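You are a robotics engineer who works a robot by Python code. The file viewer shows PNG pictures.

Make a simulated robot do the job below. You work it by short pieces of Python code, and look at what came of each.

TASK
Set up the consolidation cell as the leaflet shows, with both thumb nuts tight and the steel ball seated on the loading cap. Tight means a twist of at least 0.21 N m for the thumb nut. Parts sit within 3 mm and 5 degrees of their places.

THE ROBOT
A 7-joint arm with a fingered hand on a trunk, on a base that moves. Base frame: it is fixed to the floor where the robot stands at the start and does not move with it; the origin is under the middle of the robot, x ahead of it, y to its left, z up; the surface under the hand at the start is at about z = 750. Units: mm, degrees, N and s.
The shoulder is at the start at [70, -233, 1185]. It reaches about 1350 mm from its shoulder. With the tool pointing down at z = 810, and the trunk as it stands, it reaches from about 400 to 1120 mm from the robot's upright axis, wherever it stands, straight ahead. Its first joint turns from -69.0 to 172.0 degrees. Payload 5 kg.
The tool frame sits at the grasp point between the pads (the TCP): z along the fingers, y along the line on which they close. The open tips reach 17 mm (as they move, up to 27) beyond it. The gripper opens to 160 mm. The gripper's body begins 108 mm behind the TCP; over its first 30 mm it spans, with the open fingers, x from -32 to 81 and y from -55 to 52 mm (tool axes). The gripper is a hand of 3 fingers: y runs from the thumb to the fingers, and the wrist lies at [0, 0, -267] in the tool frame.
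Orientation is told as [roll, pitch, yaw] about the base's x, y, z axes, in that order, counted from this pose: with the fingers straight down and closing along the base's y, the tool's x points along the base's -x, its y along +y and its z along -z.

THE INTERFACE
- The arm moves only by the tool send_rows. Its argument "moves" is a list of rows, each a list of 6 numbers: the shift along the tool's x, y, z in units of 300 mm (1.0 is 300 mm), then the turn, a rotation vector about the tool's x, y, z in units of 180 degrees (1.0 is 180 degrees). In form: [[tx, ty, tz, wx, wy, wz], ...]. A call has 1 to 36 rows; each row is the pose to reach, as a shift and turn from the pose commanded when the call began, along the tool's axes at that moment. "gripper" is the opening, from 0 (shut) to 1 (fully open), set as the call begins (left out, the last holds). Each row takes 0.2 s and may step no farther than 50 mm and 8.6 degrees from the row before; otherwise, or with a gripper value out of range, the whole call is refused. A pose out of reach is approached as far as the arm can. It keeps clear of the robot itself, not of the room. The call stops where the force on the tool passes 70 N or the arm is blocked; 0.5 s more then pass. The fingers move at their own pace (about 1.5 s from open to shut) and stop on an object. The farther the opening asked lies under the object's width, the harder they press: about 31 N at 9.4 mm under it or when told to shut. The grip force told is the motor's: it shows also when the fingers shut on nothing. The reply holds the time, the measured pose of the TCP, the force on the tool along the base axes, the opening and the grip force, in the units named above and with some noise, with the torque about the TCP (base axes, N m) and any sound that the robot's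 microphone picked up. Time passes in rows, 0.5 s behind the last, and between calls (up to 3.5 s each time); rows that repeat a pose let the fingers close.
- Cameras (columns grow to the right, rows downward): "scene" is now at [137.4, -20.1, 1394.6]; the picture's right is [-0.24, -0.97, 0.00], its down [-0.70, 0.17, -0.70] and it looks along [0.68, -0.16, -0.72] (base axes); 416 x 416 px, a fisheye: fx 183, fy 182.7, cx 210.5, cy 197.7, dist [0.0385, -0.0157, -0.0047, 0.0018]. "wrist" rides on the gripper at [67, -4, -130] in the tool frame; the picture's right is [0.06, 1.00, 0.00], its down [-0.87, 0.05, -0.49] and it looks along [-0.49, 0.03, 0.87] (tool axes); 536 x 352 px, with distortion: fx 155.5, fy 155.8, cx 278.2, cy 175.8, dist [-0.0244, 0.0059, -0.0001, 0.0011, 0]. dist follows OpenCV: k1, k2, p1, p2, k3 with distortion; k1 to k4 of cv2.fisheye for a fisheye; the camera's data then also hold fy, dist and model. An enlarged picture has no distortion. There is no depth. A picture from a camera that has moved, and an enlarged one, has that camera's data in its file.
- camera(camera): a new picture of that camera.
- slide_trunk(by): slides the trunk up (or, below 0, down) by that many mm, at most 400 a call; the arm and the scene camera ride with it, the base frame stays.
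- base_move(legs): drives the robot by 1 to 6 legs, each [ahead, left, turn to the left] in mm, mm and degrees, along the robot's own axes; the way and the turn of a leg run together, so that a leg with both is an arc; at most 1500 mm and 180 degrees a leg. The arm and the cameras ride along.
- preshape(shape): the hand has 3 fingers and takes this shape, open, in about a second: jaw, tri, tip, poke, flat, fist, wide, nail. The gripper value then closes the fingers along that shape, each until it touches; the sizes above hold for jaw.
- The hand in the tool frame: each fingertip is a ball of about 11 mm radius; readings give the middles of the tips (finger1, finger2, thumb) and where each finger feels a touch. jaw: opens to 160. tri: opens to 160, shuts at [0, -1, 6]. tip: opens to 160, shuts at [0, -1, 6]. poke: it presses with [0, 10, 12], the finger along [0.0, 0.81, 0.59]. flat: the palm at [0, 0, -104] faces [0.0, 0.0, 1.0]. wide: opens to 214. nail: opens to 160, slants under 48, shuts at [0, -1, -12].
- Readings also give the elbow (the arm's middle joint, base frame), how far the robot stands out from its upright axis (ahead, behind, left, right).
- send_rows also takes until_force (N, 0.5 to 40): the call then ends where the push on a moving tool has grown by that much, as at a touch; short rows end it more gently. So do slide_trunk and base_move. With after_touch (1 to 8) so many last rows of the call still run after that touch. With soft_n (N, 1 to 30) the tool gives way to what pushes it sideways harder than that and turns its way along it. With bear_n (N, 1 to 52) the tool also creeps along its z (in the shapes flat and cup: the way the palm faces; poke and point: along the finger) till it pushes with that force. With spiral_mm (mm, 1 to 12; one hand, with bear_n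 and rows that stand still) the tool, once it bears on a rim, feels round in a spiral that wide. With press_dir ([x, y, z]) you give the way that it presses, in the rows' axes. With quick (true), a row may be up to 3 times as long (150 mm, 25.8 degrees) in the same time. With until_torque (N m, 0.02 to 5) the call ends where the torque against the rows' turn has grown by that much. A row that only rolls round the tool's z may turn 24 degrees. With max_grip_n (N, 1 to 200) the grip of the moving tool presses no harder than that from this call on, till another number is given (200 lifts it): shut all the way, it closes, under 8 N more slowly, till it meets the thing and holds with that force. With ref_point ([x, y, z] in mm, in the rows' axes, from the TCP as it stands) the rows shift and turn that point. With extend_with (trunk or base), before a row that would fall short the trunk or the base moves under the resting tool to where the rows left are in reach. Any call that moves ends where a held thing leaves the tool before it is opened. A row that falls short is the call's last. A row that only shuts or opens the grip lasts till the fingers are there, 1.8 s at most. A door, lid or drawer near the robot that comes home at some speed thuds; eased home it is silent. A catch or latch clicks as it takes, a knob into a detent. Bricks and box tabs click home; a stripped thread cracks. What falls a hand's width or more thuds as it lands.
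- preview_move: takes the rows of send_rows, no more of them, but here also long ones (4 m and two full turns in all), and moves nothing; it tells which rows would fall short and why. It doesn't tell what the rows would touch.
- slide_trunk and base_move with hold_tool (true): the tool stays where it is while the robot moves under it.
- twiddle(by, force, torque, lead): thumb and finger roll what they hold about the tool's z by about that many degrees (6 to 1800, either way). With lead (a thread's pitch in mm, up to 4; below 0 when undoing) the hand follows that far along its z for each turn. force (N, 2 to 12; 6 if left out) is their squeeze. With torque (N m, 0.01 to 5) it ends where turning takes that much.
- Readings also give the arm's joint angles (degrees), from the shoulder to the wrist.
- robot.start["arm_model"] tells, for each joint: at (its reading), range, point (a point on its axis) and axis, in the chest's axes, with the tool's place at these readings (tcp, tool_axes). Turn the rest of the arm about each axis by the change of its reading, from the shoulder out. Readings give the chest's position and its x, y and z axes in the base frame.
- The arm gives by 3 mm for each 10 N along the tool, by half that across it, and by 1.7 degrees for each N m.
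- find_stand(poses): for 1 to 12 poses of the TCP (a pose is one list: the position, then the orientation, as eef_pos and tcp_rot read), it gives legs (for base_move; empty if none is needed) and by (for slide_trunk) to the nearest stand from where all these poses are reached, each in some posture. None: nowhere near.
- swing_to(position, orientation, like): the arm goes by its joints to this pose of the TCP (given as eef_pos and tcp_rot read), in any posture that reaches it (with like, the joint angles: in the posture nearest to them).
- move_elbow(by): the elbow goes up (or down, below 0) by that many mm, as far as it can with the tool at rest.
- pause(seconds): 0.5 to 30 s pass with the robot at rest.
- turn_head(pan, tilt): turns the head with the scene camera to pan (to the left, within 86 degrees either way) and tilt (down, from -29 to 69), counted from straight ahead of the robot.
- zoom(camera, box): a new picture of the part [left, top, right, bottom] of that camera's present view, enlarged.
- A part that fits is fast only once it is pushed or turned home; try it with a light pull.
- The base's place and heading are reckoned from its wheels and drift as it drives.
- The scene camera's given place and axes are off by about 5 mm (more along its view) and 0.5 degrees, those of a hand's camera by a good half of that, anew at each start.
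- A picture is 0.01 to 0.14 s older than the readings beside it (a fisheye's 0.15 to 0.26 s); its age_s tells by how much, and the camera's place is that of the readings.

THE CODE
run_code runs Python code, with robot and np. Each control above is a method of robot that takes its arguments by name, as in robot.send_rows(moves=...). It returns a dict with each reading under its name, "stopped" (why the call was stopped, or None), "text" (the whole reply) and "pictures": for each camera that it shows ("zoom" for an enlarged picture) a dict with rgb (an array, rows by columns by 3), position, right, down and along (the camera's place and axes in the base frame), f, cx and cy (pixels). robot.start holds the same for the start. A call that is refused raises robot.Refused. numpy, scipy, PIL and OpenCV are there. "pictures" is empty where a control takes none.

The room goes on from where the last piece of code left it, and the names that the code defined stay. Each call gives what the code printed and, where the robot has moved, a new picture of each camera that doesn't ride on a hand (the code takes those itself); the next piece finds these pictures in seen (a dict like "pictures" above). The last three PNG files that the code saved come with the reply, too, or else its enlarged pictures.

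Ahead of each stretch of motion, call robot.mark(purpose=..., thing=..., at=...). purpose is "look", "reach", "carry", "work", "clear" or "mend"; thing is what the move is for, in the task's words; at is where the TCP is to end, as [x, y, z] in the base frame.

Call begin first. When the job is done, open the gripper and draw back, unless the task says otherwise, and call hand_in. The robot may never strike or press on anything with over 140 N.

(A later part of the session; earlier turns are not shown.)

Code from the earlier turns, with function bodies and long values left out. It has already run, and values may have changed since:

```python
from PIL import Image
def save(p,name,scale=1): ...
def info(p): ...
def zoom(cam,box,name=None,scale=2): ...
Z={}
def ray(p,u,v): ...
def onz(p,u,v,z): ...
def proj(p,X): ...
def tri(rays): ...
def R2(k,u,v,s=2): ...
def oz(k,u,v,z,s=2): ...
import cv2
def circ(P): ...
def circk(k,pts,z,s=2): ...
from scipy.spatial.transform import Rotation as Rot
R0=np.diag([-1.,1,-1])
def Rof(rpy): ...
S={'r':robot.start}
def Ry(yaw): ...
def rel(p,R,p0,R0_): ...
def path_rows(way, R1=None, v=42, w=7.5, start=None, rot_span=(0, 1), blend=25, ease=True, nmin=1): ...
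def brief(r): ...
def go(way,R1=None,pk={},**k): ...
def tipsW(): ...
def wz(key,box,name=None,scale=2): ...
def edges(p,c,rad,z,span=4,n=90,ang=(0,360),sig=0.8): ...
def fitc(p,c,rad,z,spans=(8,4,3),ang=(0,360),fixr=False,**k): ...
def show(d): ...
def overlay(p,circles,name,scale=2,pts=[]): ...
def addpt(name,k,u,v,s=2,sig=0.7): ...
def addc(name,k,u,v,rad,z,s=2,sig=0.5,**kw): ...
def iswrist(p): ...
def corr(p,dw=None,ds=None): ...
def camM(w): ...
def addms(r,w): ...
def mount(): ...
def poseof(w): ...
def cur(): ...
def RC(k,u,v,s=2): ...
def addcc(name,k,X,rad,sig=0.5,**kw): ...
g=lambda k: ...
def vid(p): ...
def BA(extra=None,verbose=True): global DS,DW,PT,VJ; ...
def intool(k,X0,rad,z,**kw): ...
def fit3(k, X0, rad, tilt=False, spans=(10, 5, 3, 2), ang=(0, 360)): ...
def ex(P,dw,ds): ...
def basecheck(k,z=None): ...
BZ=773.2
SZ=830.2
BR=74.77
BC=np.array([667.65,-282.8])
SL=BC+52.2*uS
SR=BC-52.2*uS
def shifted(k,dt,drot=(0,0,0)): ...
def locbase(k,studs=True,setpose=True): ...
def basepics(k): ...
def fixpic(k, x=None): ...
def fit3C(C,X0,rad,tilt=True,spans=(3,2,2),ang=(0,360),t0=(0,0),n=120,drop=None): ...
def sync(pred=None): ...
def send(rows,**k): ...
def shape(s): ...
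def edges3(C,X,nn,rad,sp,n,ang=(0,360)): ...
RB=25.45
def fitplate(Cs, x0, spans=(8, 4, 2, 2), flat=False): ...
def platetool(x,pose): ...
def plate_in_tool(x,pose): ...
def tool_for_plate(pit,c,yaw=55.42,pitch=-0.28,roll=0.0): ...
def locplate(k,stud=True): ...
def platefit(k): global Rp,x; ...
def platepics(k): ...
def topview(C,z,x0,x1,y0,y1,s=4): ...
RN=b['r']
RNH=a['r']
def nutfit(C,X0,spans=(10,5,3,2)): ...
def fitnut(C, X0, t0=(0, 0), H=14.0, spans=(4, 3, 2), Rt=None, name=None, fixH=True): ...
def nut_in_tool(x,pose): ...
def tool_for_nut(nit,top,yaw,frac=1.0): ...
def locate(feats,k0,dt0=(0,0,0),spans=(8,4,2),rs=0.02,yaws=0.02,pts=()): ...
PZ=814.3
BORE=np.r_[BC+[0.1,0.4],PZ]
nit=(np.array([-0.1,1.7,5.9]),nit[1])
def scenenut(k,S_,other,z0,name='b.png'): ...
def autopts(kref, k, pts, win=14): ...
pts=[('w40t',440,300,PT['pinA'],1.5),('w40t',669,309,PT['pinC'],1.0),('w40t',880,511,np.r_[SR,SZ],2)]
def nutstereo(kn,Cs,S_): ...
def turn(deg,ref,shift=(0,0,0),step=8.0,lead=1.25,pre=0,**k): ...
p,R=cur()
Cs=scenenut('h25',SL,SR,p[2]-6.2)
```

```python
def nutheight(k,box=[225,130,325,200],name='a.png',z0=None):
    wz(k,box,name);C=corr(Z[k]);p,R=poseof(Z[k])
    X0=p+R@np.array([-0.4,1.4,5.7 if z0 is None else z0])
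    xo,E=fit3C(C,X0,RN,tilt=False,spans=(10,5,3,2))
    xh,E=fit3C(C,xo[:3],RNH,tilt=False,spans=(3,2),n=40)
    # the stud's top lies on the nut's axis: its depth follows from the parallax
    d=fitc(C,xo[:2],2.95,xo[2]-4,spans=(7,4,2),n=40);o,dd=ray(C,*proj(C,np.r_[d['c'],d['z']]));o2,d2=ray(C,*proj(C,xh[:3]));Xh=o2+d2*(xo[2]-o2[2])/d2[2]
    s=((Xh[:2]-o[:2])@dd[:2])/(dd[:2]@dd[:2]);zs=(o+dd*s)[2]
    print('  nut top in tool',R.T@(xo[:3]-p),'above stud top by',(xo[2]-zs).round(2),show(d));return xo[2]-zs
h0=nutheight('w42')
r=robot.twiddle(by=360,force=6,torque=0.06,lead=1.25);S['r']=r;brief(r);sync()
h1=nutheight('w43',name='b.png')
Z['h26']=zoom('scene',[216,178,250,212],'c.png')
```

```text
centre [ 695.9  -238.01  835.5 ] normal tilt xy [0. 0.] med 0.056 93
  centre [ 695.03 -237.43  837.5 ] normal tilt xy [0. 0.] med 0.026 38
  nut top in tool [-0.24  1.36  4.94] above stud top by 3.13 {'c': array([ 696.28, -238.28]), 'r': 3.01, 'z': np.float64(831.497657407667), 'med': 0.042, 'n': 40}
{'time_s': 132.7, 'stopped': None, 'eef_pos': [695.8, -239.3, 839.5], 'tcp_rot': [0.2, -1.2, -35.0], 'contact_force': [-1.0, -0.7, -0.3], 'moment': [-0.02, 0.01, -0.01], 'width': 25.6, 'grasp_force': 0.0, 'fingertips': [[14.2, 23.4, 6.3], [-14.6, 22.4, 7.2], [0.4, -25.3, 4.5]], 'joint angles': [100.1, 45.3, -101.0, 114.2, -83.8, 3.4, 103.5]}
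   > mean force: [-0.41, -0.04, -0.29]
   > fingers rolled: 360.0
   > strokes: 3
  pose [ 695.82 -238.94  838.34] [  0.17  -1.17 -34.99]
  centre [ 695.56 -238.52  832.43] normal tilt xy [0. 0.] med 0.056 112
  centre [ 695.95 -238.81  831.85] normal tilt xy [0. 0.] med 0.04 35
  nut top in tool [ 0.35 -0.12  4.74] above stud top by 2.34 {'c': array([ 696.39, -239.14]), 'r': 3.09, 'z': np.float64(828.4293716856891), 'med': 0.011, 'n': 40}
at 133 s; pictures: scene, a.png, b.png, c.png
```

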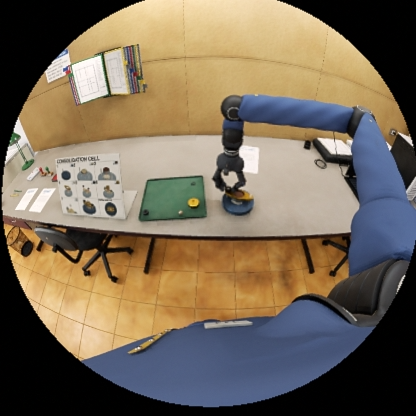

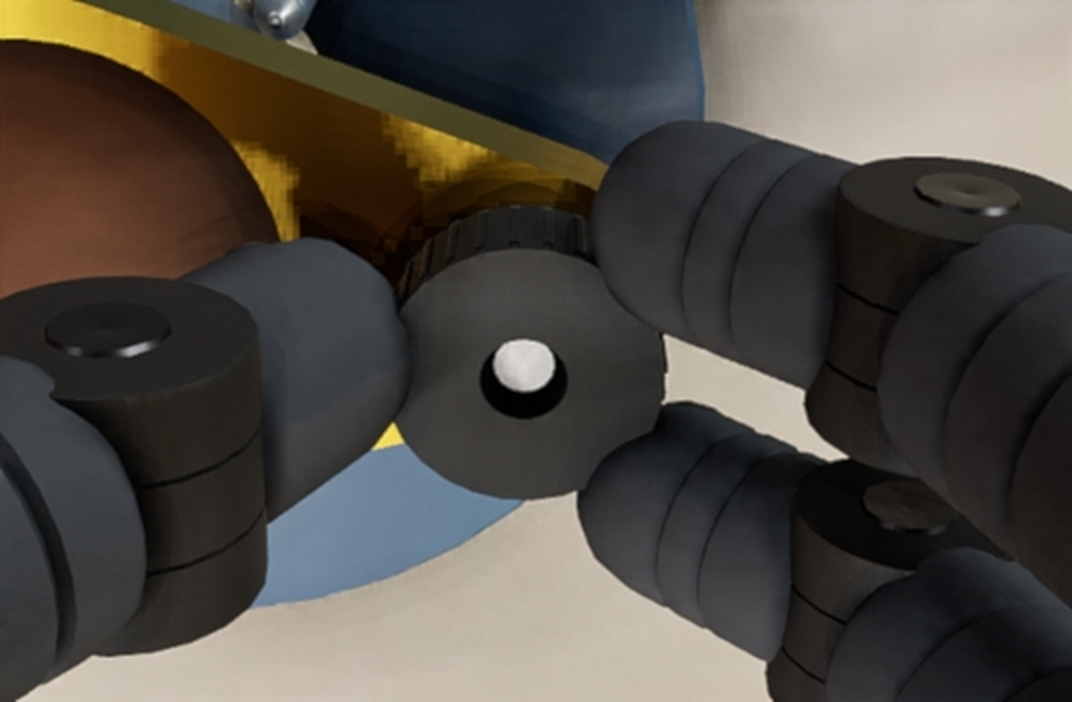

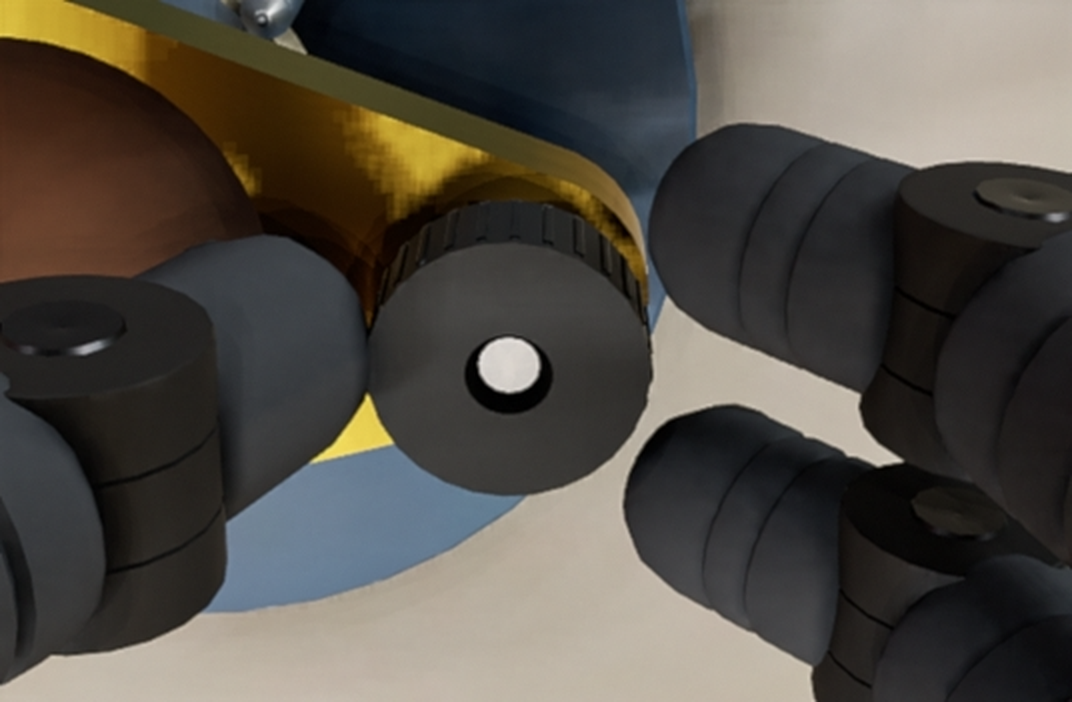

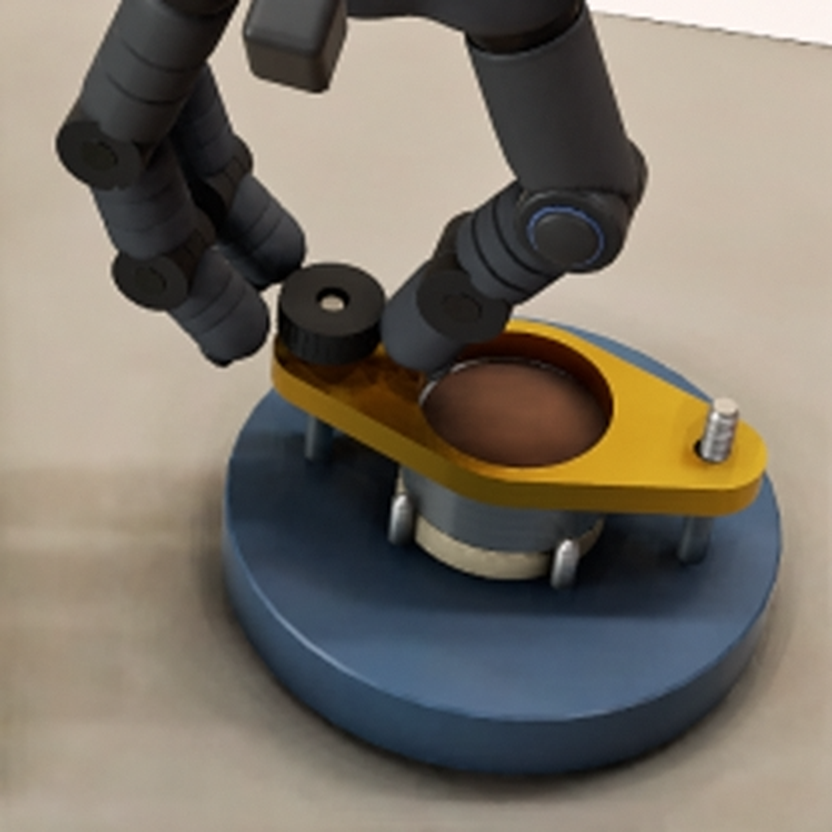

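```python
r=robot.twiddle(by=900,force=6,torque=0.06,lead=0.4);S['r']=r;brief(r);sync()
h1=nutheight('w44',name='b.png')
Z['h26']=zoom('scene',[216,178,250,212],'c.png')
```

```text
{'time_s': 189.2, 'stopped': None, 'eef_pos': [696.2, -238.8, 837.5], 'tcp_rot': [0.0, -1.7, -35.8], 'contact_force': [-0.4, -0.6, 0.1], 'moment': [0.01, 0.02, 0.01], 'width': 26.3, 'grasp_force': 0.0, 'fingertips': [[14.2, 23.4, 6.3], [-14.6, 23.1, 6.1], [0.4, -25.3, 4.5]], 'joint angles': [100.1, 45.0, -101.3, 114.3, -83.9, 2.9, 104.6]}
   > mean force: [-0.17, -0.42, -0.37]
   > touch: [-, -, [-1.1, -14.2, 6.2]]
   > fingers rolled: 900.0
   > strokes: 6
  pose [ 695.97 -238.45  837.82] [ -0.04  -1.67 -35.72]
  centre [ 695.31 -239.14  831.26] normal tilt xy [0. 0.] med 0.052 107
  centre [ 694.59 -238.6   833.05] normal tilt xy [0. 0.] med 0.02 35
  nut top in tool [-0.07 -1.09  6.89] above stud top by 3.43 {'c': array([ 696.01, -238.77]), 'r': 2.59, 'z': np.float64(827.259524303653), 'med': 0.087, 'n': 27}
at 189 s; pictures: scene, b.png, c.png
```

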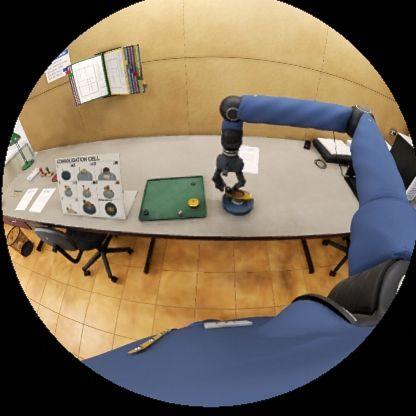

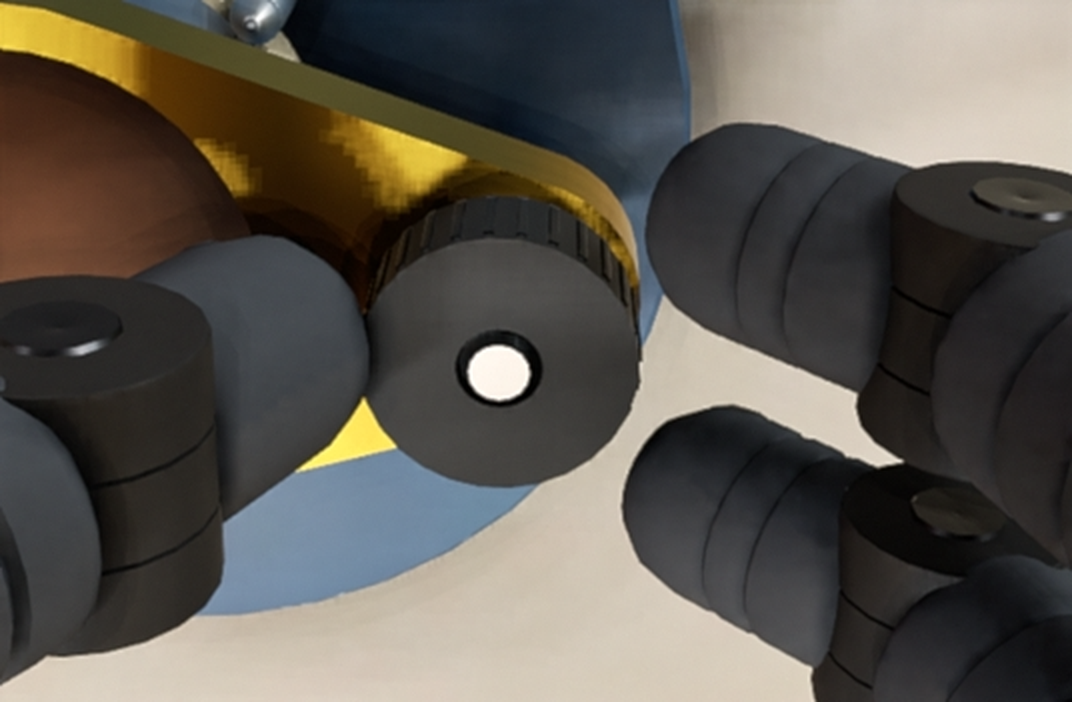

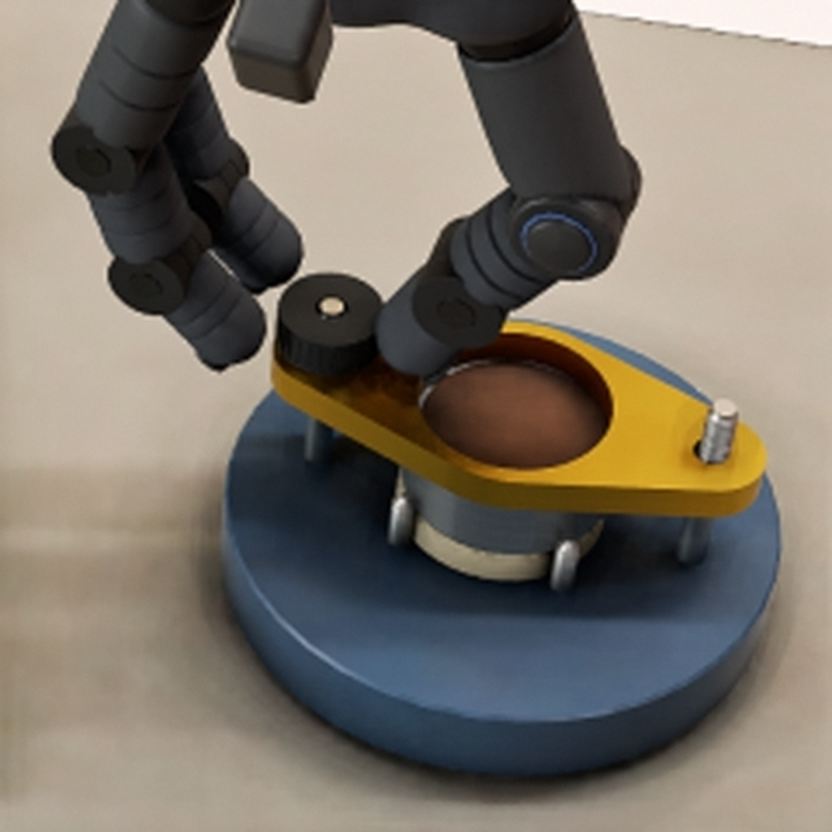

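```python
def rollrows(deg,step=22,shift=(0,0,0),dz=0):
    n=int(np.ceil(abs(deg)/step));sh=np.asarray(shift,float)/300
    return [[sh[0],sh[1],sh[2]+dz*i/n/300,0,0,deg*i/n/180] for i in range(1,n+1)]
def center_level(t,dzw=0):
    # row that stands the tool upright with the point t (tool frame) on its axis
    p,R=cur();X=p+R@t;yaw=Rot.from_matrix(R@R0).as_euler('xyz',degrees=True)[2];Rg=Ry(yaw)
    return np.array([X[0],X[1],p[2]+dzw])-Rg[:,1]*0.8,Rg
p,R=cur();tp,Rg=center_level(np.array([-0.2,-1.1,6.9]))
r=send([rel(tp,Rg,p,R)],gripper=0.2)
r=send(rollrows(-230))
h=nutheight('w45',z0=7)
```

```text
{'time_s': 189.9, 'stopped': None, 'eef_pos': [696.2, -240.8, 838.2], 'tcp_rot': [-0.1, -0.1, -35.7], 'contact_force': [1.1, 0.0, -0.2], 'moment': [-0.01, -0.01, -0.03], 'width': 31.8, 'grasp_force': 0.1, 'fingertips': [[14.8, 25.5, 5.6], [-15.2, 26.0, 6.1], [-0.3, -28.6, 5.5]], 'joint angles': [101.4, 45.2, -103.0, 113.6, -82.5, 5.0, 103.6]}
   > joints allow a turn about the tool's z of: [70.0, -280.0]
  pose [ 695.68 -240.4   838.13] [ -0.06  -0.07 -35.7 ]
{'time_s': 192.5, 'stopped': None, 'eef_pos': [696.2, -240.3, 838.2], 'tcp_rot': [0.1, -0.2, -165.4], 'contact_force': [0.3, -0.6, -0.1], 'moment': [-0.01, 0.02, 0.04], 'width': 31.9, 'grasp_force': 0.0, 'fingertips': [[14.8, 25.5, 5.6], [-15.2, 26.0, 6.1], [-0.3, -28.6, 5.5]], 'joint angles': [109.9, 42.9, -115.1, 114.3, -74.2, 8.4, -125.4]}
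   > joints allow a turn about the tool's z of: [300.0, -50.0]
  pose [ 696.04 -240.02  837.99] [   0.09   -0.2  -165.32]
  centre [ 697.39 -238.96  831.01] normal tilt xy [0. 0.] med 0.058 108
  centre [ 697.84 -238.82  832.17] normal tilt xy [0. 0.] med 0.038 40
  nut top in tool [ 1.23 -0.12  6.63] above stud top by 3.42 {'c': array([ 697.04, -239.11]), 'r': 2.55, 'z': np.float64(827.013581796705), 'med': 0.064, 'n': 23}
at 192 s; pictures: scene, a.png
```

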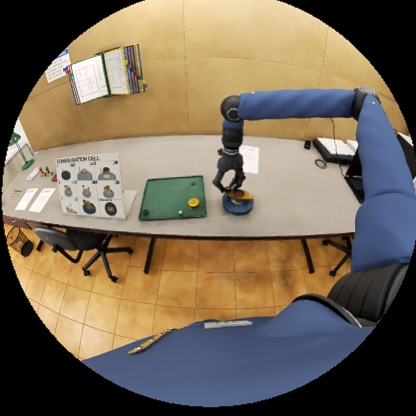

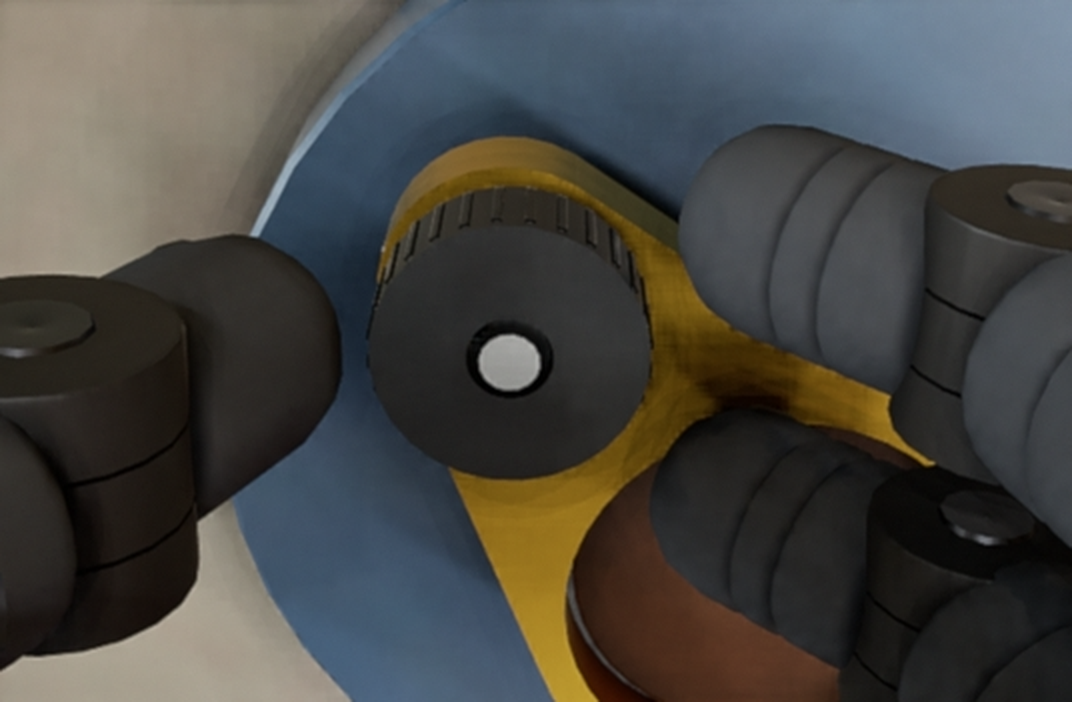

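```python
r=send([[0.9/300,-0.6/300,0.6/300,0,0,0]]*3,gripper=0.0,max_grip_n=12)
r=send(rollrows(285,step=12,dz=0.6),until_torque=0.07)
h=nutheight('w46',z0=7)
Z['h27']=zoom('scene',[216,178,250,212],'c.png')
```

```text
{'time_s': 193.5, 'stopped': None, 'eef_pos': [696.5, -240.4, 837.9], 'tcp_rot': [0.1, -0.2, -165.6], 'contact_force': [-0.3, 1.2, 0.4], 'moment': [0.02, 0.0, 0.01], 'width': 17.7, 'grasp_force': 11.9, 'fingertips': [[14.6, 18.8, 6.3], [-15.0, 16.7, 5.8], [0.1, -24.1, 5.2]], 'joint angles': [111.3, 42.5, -117.3, 114.4, -72.6, 8.9, -124.9]}
   > mean force: [-0.12, 0.46, 0.63]
   > touch: [[10.0, 9.9, 7.4], [-8.0, 11.1, 5.9], [1.6, -14.0, 5.6]]
   > joints allow a turn about the tool's z of: [300.0, -50.0]
  pose [ 696.66 -239.57  837.62] [   0.04   -0.17 -165.56]
{'time_s': 198.7, 'stopped': None, 'eef_pos': [695.2, -240.3, 836.7], 'tcp_rot': [-0.4, -0.1, -90.6], 'contact_force': [-1.5, -3.0, -0.3], 'moment': [-0.02, -0.02, 0.04], 'width': 17.4, 'grasp_force': 12.1, 'fingertips': [[15.0, 17.3, 5.4], [-14.7, 16.7, 5.9], [-0.7, -21.6, 5.4]], 'joint angles': [111.1, 42.4, -117.1, 114.2, -72.7, 9.1, 160.1]}
   > touch: [[9.9, 10.9, 5.8], [-8.3, 10.5, 6.3], [0.6, -13.2, 5.2]]
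   > joints allow a turn about the tool's z of: [10.0, -330.0]
  pose [ 696.22 -239.6   836.47] [ -0.39  -0.13 -90.69]
  centre [ 697.51 -237.92  829.62] normal tilt xy [0. 0.] med 0.05 87
  centre [ 697.47 -237.57  829.83] normal tilt xy [0. 0.] med 0.052 30
  nut top in tool [1.2  0.77 6.05] above stud top by 3.43 {'c': array([ 697.72, -237.95]), 'r': 2.3, 'z': np.float64(825.6155875566762), 'med': 0.086, 'n': 31}
at 200 s; pictures: scene, a.png, c.png
```

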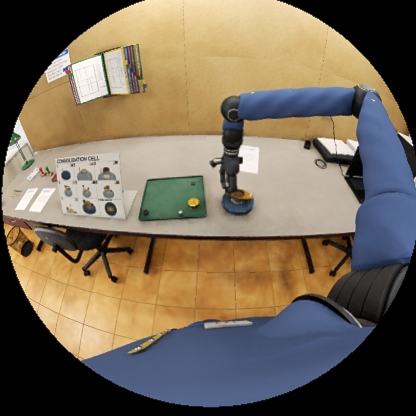

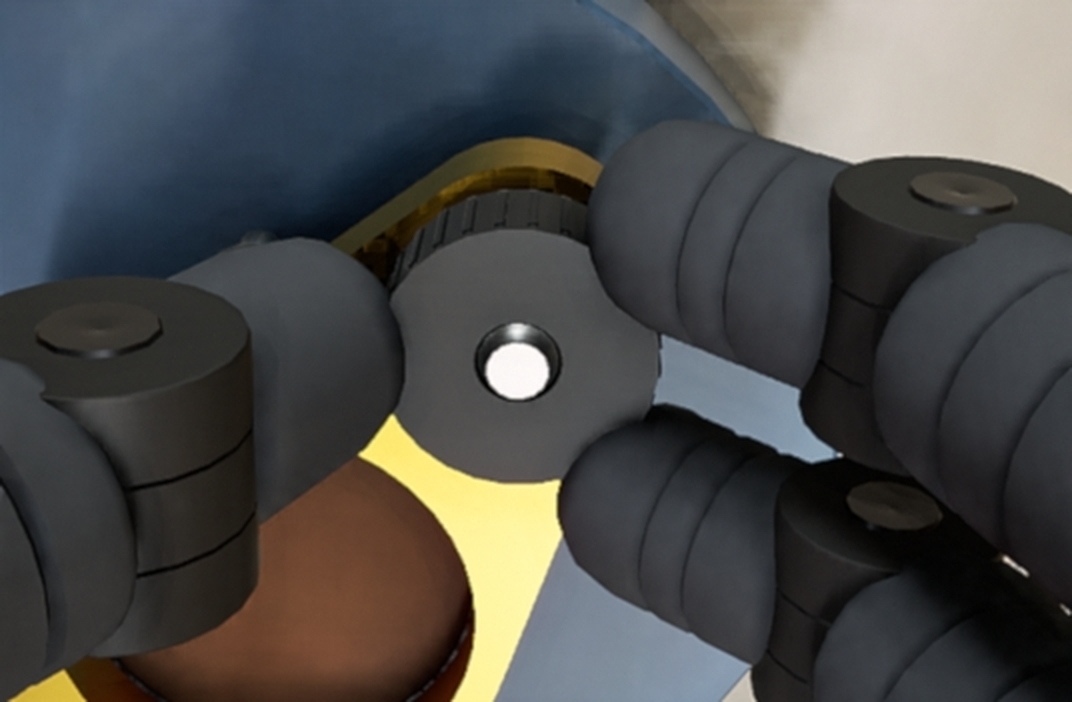

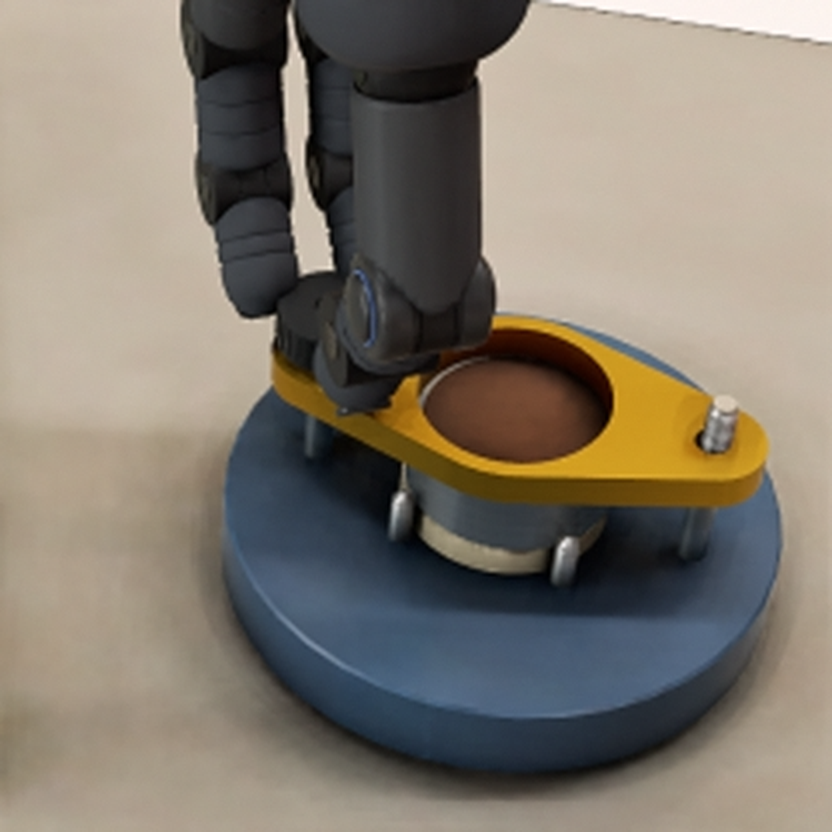

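```python
Z['h28']=zoom('scene',[222,186,252,216],'a.png')
def scenefix(k):
    Cs=corr(Z[k]);db=fitc(Cs,BC,75,BZ,spans=(5,3,2),n=180);Cs['position']=Cs['position']-np.r_[db['c']-BC,0];return Cs
def side(ka,kb,name,X=None,half=(75,50),s=7):
    # the same spot from two pictures, resampled alike
    ims=[]
    for k in (ka,kb):
        C=scenefix(k);c=proj(C,np.r_[BC,800.] if X is None else X);m=C['f']/((np.r_[BC,800.]-C['position'])@C['along'])
        U,V=np.meshgrid(np.arange(-half[0],half[0],1/s),np.arange(-half[1],half[1],1/s))
        ims.append(cv2.remap(np.asarray(C['rgb']).astype(np.uint8),(c[0]+U*m).astype(np.float32),(c[1]+V*m).astype(np.float32),cv2.INTER_CUBIC))
    Image.fromarray(np.vstack(ims)).save(name)
side('h26','h28','b.png')
save(robot.zoom(camera='wrist',box=[170,150,330,270])['pictures']['zoom'],'c.png',2)
```

```text
at 200 s; pictures: a.png, b.png, c.png
```

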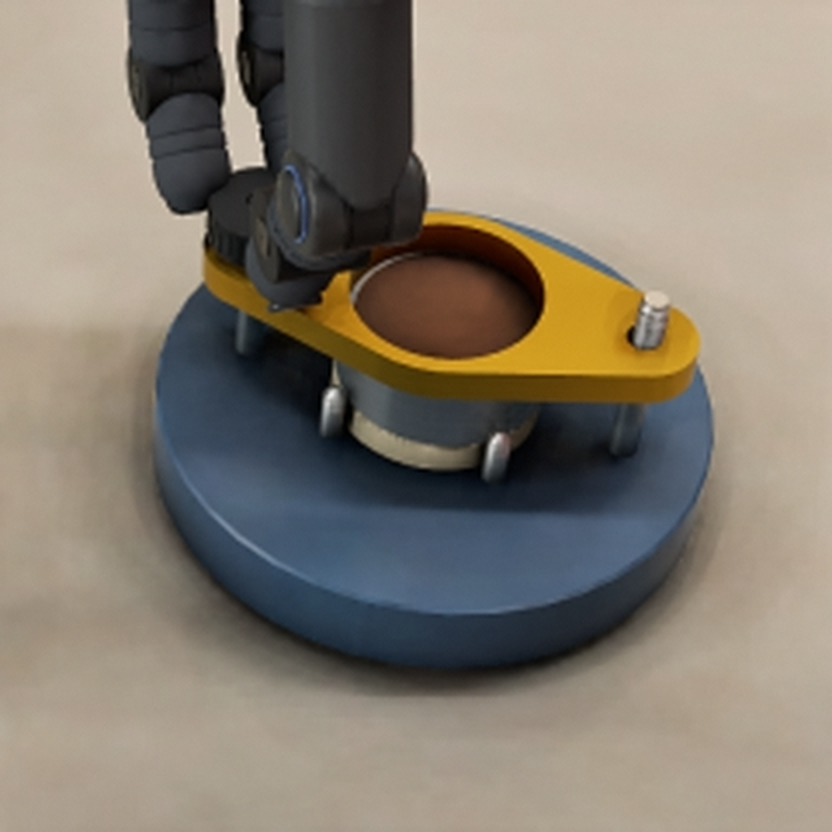

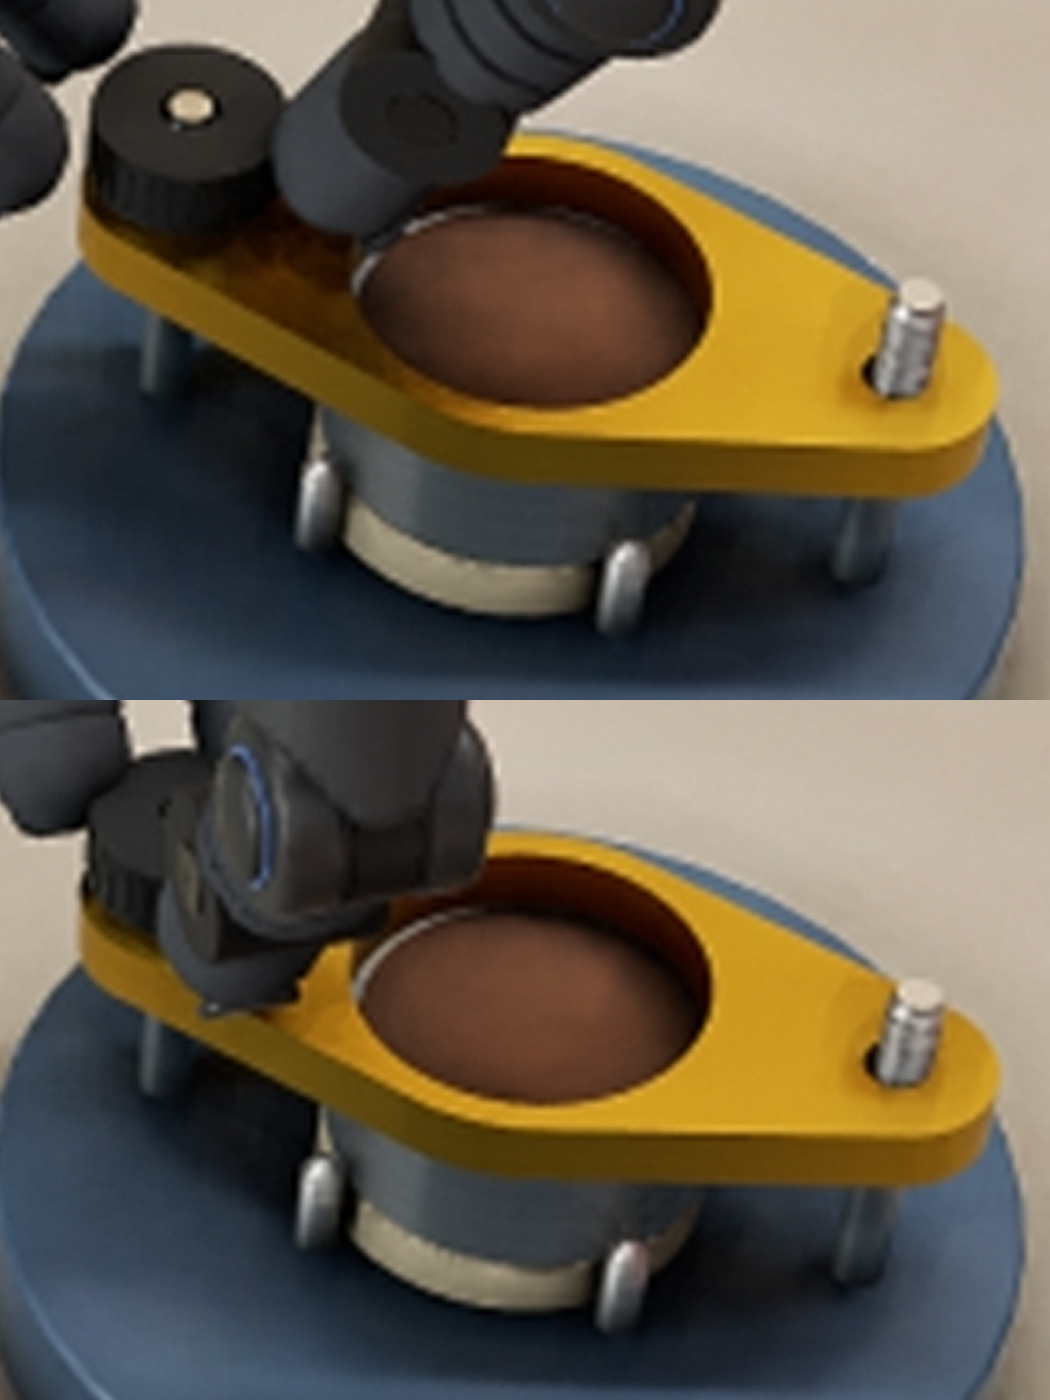

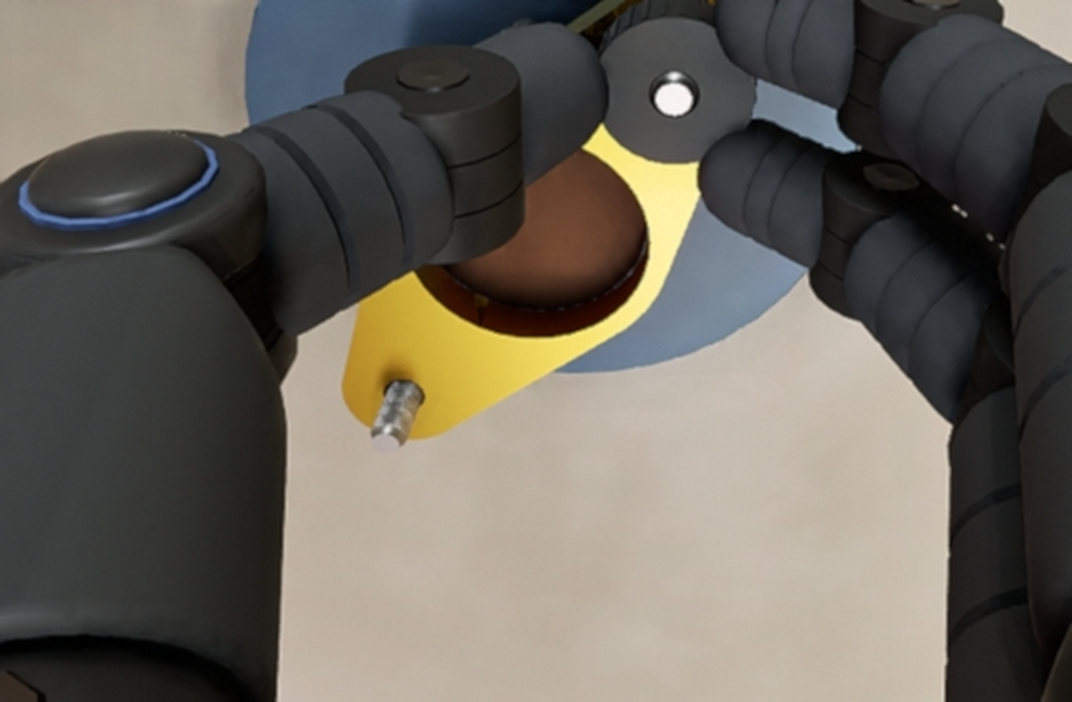

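```python
robot.mark(purpose='mend',thing='thumb nut',at=[float(SL[0]),float(SL[1]),837])
r=send(rollrows(-185,step=16,dz=-0.6))
Z['h29']=zoom('scene',[222,186,252,216],'a.png')
side('h26','h29','b.png')
def farend(k):
    C=scenefix(k)
    out=[]
    for z in np.arange(812,819,0.25):
        d=fitc(C,SR+[0.1,0.4],14.4,z,spans=(3,),ang=(150,330),n=40,fixr=True);out.append((np.linalg.norm(d['c']-(SR+[0.1,0.4])),z,d['c']-SR))
    b=min(out,key=lambda a:a[0]);print(k,'far end z',b[1],b[2])
for k in ('h20','h24','h26','h28','h29'): farend(k)
```

```text
{'time_s': 203.2, 'stopped': None, 'eef_pos': [697.3, -239.7, 837.4], 'tcp_rot': [0.0, -0.3, 94.7], 'contact_force': [0.0, 2.6, 0.7], 'moment': [0.01, 0.0, -0.04], 'width': 16.2, 'grasp_force': 11.5, 'fingertips': [[15.0, 17.3, 5.4], [-14.7, 16.7, 5.9], [-0.7, -21.6, 5.4]], 'joint angles': [117.0, 40.0, -126.1, 114.8, -65.3, 11.0, -23.9]}
   > touch: [[9.6, 12.0, 6.1], [-8.9, 10.6, 6.0], [0.8, -12.5, 5.0]]
   > joints allow a turn about the tool's z of: [200.0, -150.0]
  pose [ 697.23 -239.2   837.55] [-0.   -0.26 94.68]
h20 far end z 818.25 [0.45 0.5 ]
h24 far end z 818.0 [0.15 0.49]
h26 far end z 818.75 [0.27 0.45]
h28 far end z 812.25 [-0.33  1.15]
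h29 far end z 813.5 [0.35 0.67]
at 203 s; pictures: scene, a.png, b.png
```

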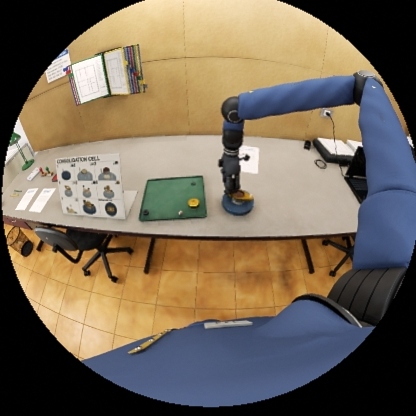

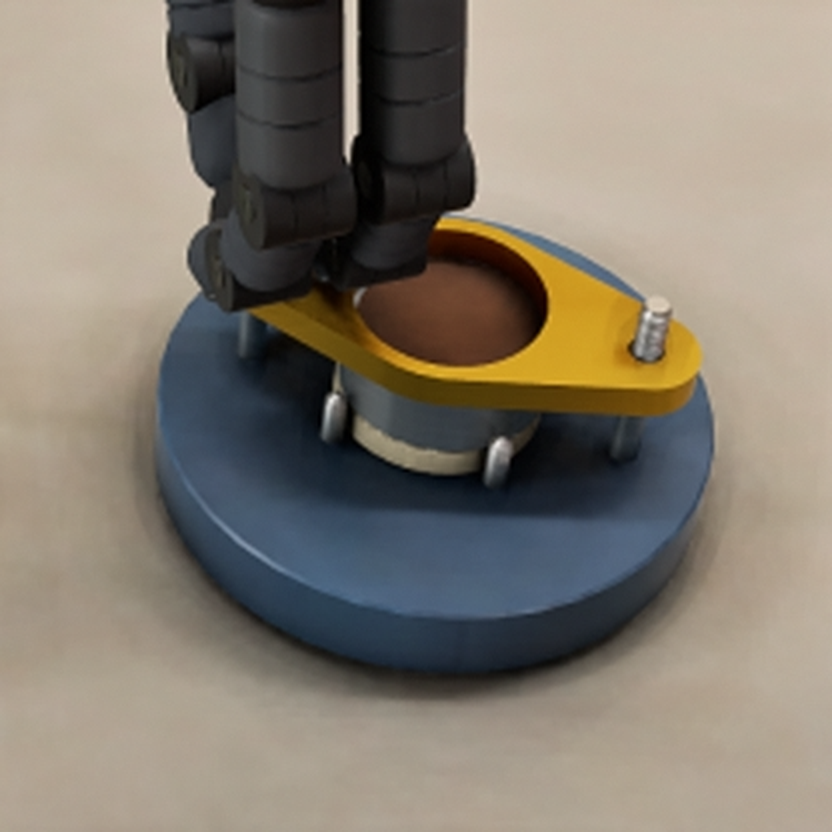

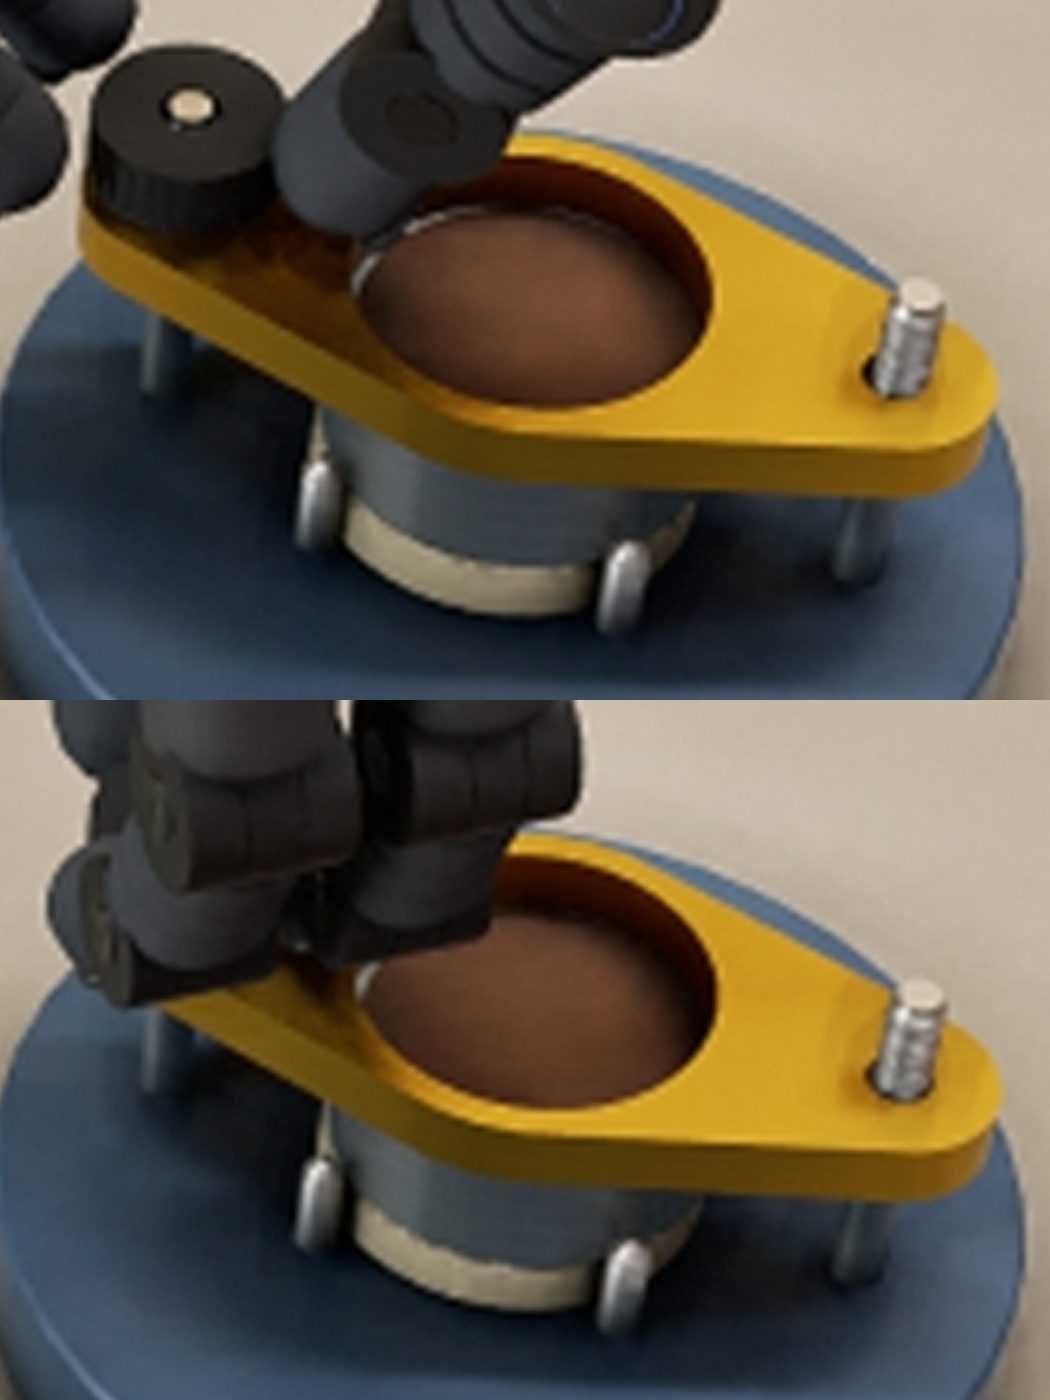

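```python
robot.mark(purpose='clear',thing='thumb nut',at=[float(SL[0]),float(SL[1]),868])
r=send([[0]*6],gripper=0.19,max_grip_n=10)
p,R=cur()
N1=PT['nut1'][:2].copy();Rg=Rof([0.7,0,86]);tgt=np.r_[N1,797]-3.0*Rg[:,1]
robot.mark(purpose='reach',thing='second thumb nut',at=[float(tgt[0]),float(tgt[1]),773])
r=go([[p[0],p[1],872],[tgt[0],tgt[1]-60,850],[tgt[0],tgt[1],825],tgt],Rg,pk=dict(blend=25,v=36,rot_span=(0.15,0.9)))
wz('w47',[215,115,335,200],'a.png')
C=corr(Z['w47']);p,R=poseof(Z['w47'])
a=fitc(C,N1,RN,767.2,spans=(16,8,3,2));h=fitc(C,a['c'],RNH,767.2,spans=(3,2),n=40);print(show(a),show(h))
t=R.T@(np.r_[h['c'],767.2]-p);print(t)
Z['h30']=zoom('scene',[216,180,256,220],'b.png')
```

```text
{'time_s': 204.3, 'stopped': None, 'eef_pos': [697.2, -239.9, 836.9], 'tcp_rot': [0.0, -0.2, 94.3], 'contact_force': [0.0, 0.2, 0.3], 'moment': [0.0, 0.02, -0.01], 'width': 30.0, 'grasp_force': 0.1, 'fingertips': [[15.3, 25.0, 6.5], [-15.0, 26.9, 5.9], [-0.2, -28.7, 5.1]], 'joint angles': [116.9, 40.0, -126.1, 114.8, -65.3, 10.9, -23.6]}
   > mean force: [0.27, 1.6, 0.33]
   > joints allow a turn about the tool's z of: [200.0, -150.0]
  pose [ 697.1  -239.74  836.81] [-0.05 -0.12 94.28]
{'time_s': 208.0, 'stopped': None, 'eef_pos': [704.1, 147.0, 799.0], 'tcp_rot': [0.7, 0.1, 86.1], 'contact_force': [0.6, -0.5, 0.0], 'moment': [-0.01, 0.0, -0.01], 'width': 29.9, 'grasp_force': 0.1, 'fingertips': [[15.3, 25.0, 6.5], [-15.0, 26.9, 5.9], [-0.2, -28.7, 5.1]], 'joint angles': [106.6, 4.1, -114.8, 96.7, -64.9, 14.2, 5.9]}
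   > joints allow a turn about the tool's z of: [170.0, -190.0]
  pose [704.93 146.47 798.15] [ 0.69  0.1  86.11]
{'c': array([703.48, 146.43]), 'r': 14.06, 'z': 767.2, 'med': 0.042, 'n': 84} {'c': array([703.45, 146.44]), 'r': 4.31, 'z': 767.2, 'med': 0.01, 'n': 40}
[ 0.38  1.78 31.31]
at 208 s; pictures: scene, a.png, b.png
```

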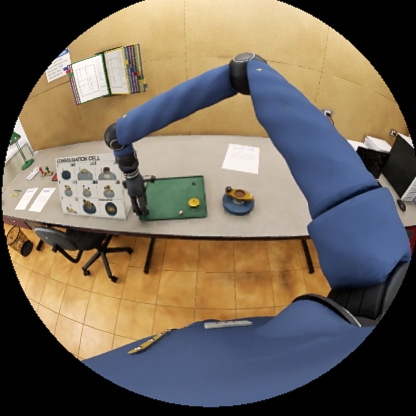

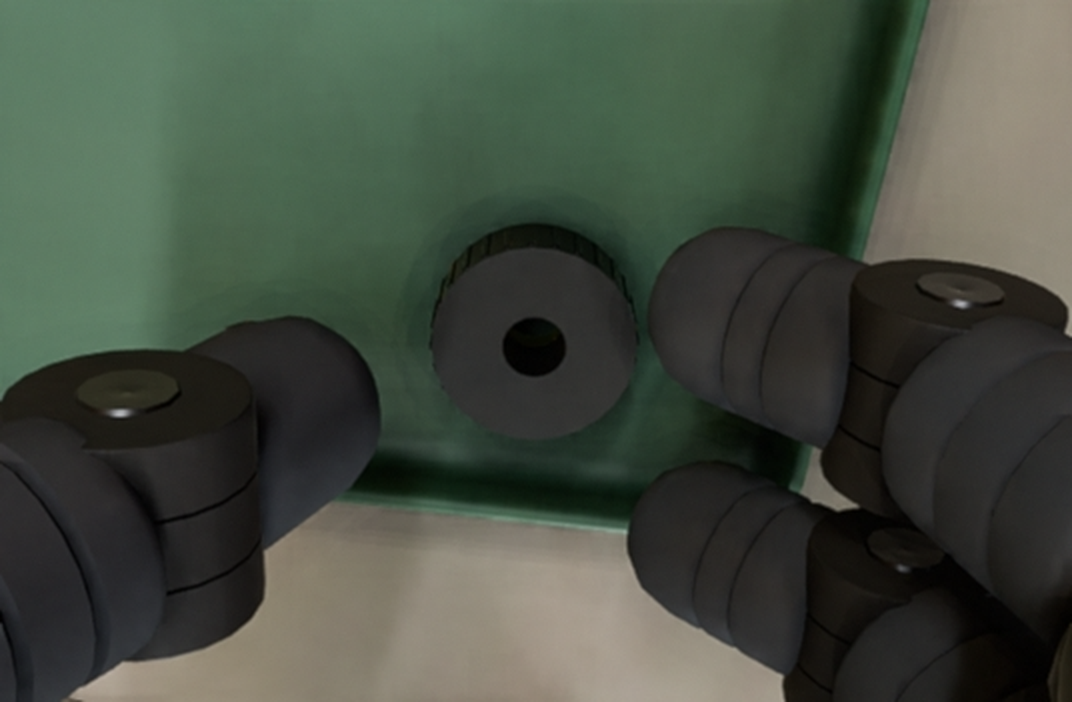

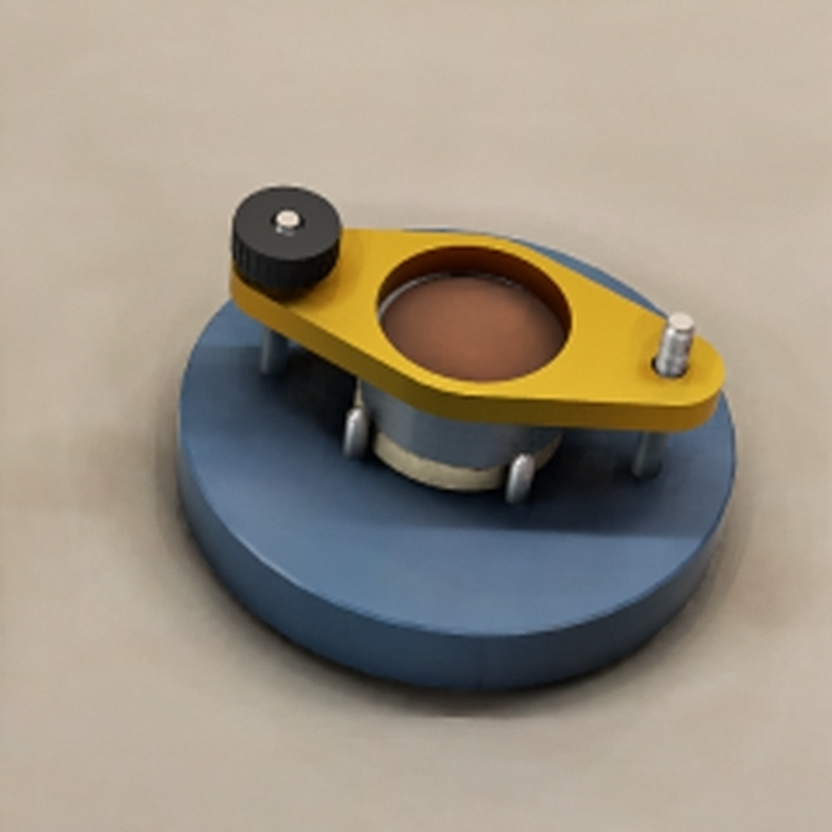

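```python
p,R=cur()
r=go([[p[0]+0.3,p[1],770]],None,pk=dict(v=4.5,ease=False),until_force=2)
wz('w48',[225,130,325,200],'b.png')
C=corr(Z['w48']);p,R=poseof(Z['w48']);xn,E=fit3C(C,p+R@[0,2,5],RN,tilt=False,spans=(14,6,3,2));t=R.T@(xn[:3]-p);print(t)
if r['stopped'] and abs(t[0])<2.5 and abs(t[1]-2)<3 and t[2]<6.5:
    r=send([[0.7*t[0]/300,0.7*(t[1]-1.5)/300,0,0,0,0]]*4,gripper=0.0,max_grip_n=10)
    robot.mark(purpose='carry',thing='second thumb nut',at=[float(SR[0]),float(SR[1]),841])
    p,R=cur()
    r=go([p+[0,0,24]],pk=dict(v=9))
    wz('w49',[225,130,325,200],'a.png')
    p,R=poseof(Z['w49']);x49=fitnut(corr(Z['w49']),p+R@[0.3,1.6,5.2],H=10.6,Rt=R,spans=(8,4,3,2),name='c.png');print(R.T@(x49[:3]-p),np.degrees(R.T@np.r_[x49[3:5],1]))
```

```text
{'time_s': 210.0, 'stopped': "stopped in row 7: the force on the tool changed by as much as was asked; the commanded pose now lies on the row's line, as far along as the tool got", 'eef_pos': [703.1, 146.1, 773.4], 'tcp_rot': [0.6, 0.0, 86.1], 'contact_force': [0.1, -0.1, 0.6], 'moment': [0.0, 0.0, 0.01], 'width': 30.0, 'grasp_force': 0.0, 'fingertips': [[15.3, 25.0, 6.5], [-15.0, 26.9, 5.9], [-0.2, -28.7, 5.1]], 'joint angles': [104.8, 3.9, -115.5, 96.3, -64.2, 12.5, 5.7]}
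   > joints allow a turn about the tool's z of: [170.0, -190.0]
   > stopped in row 7: the force on the tool changed by as much as was asked; the commanded pose now lies on the row's line, as far along as the tool got
  pose [703.64 146.38 773.6 ] [ 0.6   0.03 86.11]
  centre [702.53 145.35 768.56] normal tilt xy [0. 0.] med 0.05 118
[1.42 1.5  5.26]
{'time_s': 211.7, 'stopped': None, 'eef_pos': [703.7, 146.6, 773.6], 'tcp_rot': [0.7, 0.0, 86.1], 'contact_force': [0.4, -0.3, -0.1], 'moment': [-0.02, 0.02, 0.0], 'width': 17.7, 'grasp_force': 9.8, 'fingertips': [[15.2, 19.4, 6.2], [-15.1, 19.5, 6.2], [-0.2, -19.8, 5.4]], 'joint angles': [104.8, 4.0, -115.5, 96.4, -64.2, 12.5, 5.7]}
   > mean force: [0.36, 0.47, 0.51]
   > touch: [[9.3, 12.4, 5.9], [-10.0, 12.9, 6.5], [0.2, -10.1, 4.9]]
   > joints allow a turn about the tool's z of: [170.0, -190.0]
  pose [703.63 145.93 773.51] [ 0.68  0.03 86.14]
{'time_s': 212.9, 'stopped': None, 'eef_pos': [704.3, 143.9, 798.2], 'tcp_rot': [0.7, 0.0, 86.1], 'contact_force': [0.3, 0.3, -0.5], 'moment': [0.02, 0.02, 0.0], 'width': 17.7, 'grasp_force': 9.5, 'fingertips': [[15.2, 19.4, 6.2], [-15.1, 19.5, 6.2], [-0.2, -19.8, 5.4]], 'joint angles': [106.3, 4.6, -114.3, 97.1, -65.3, 13.8, 5.8]}
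   > touch: [[9.4, 13.0, 5.8], [-10.9, 13.0, 5.7], [0.0, -9.6, 5.5]]
   > joints allow a turn about the tool's z of: [170.0, -190.0]
  pose [703.88 144.91 798.26] [ 0.64 -0.04 86.06]
  nut [700.7  144.65 793.61] tilt [-0.71 -1.08] H 10.6 [(34, -0.03, 0.08), (36, -0.01, 0.02), (38, 0.07, 0.07), (30, -0.01, 0.01)]
[0.45 2.93 5.48] [  1.05   1.21 -57.29]
at 213 s; pictures: scene, b.png, a.png, c.png
```

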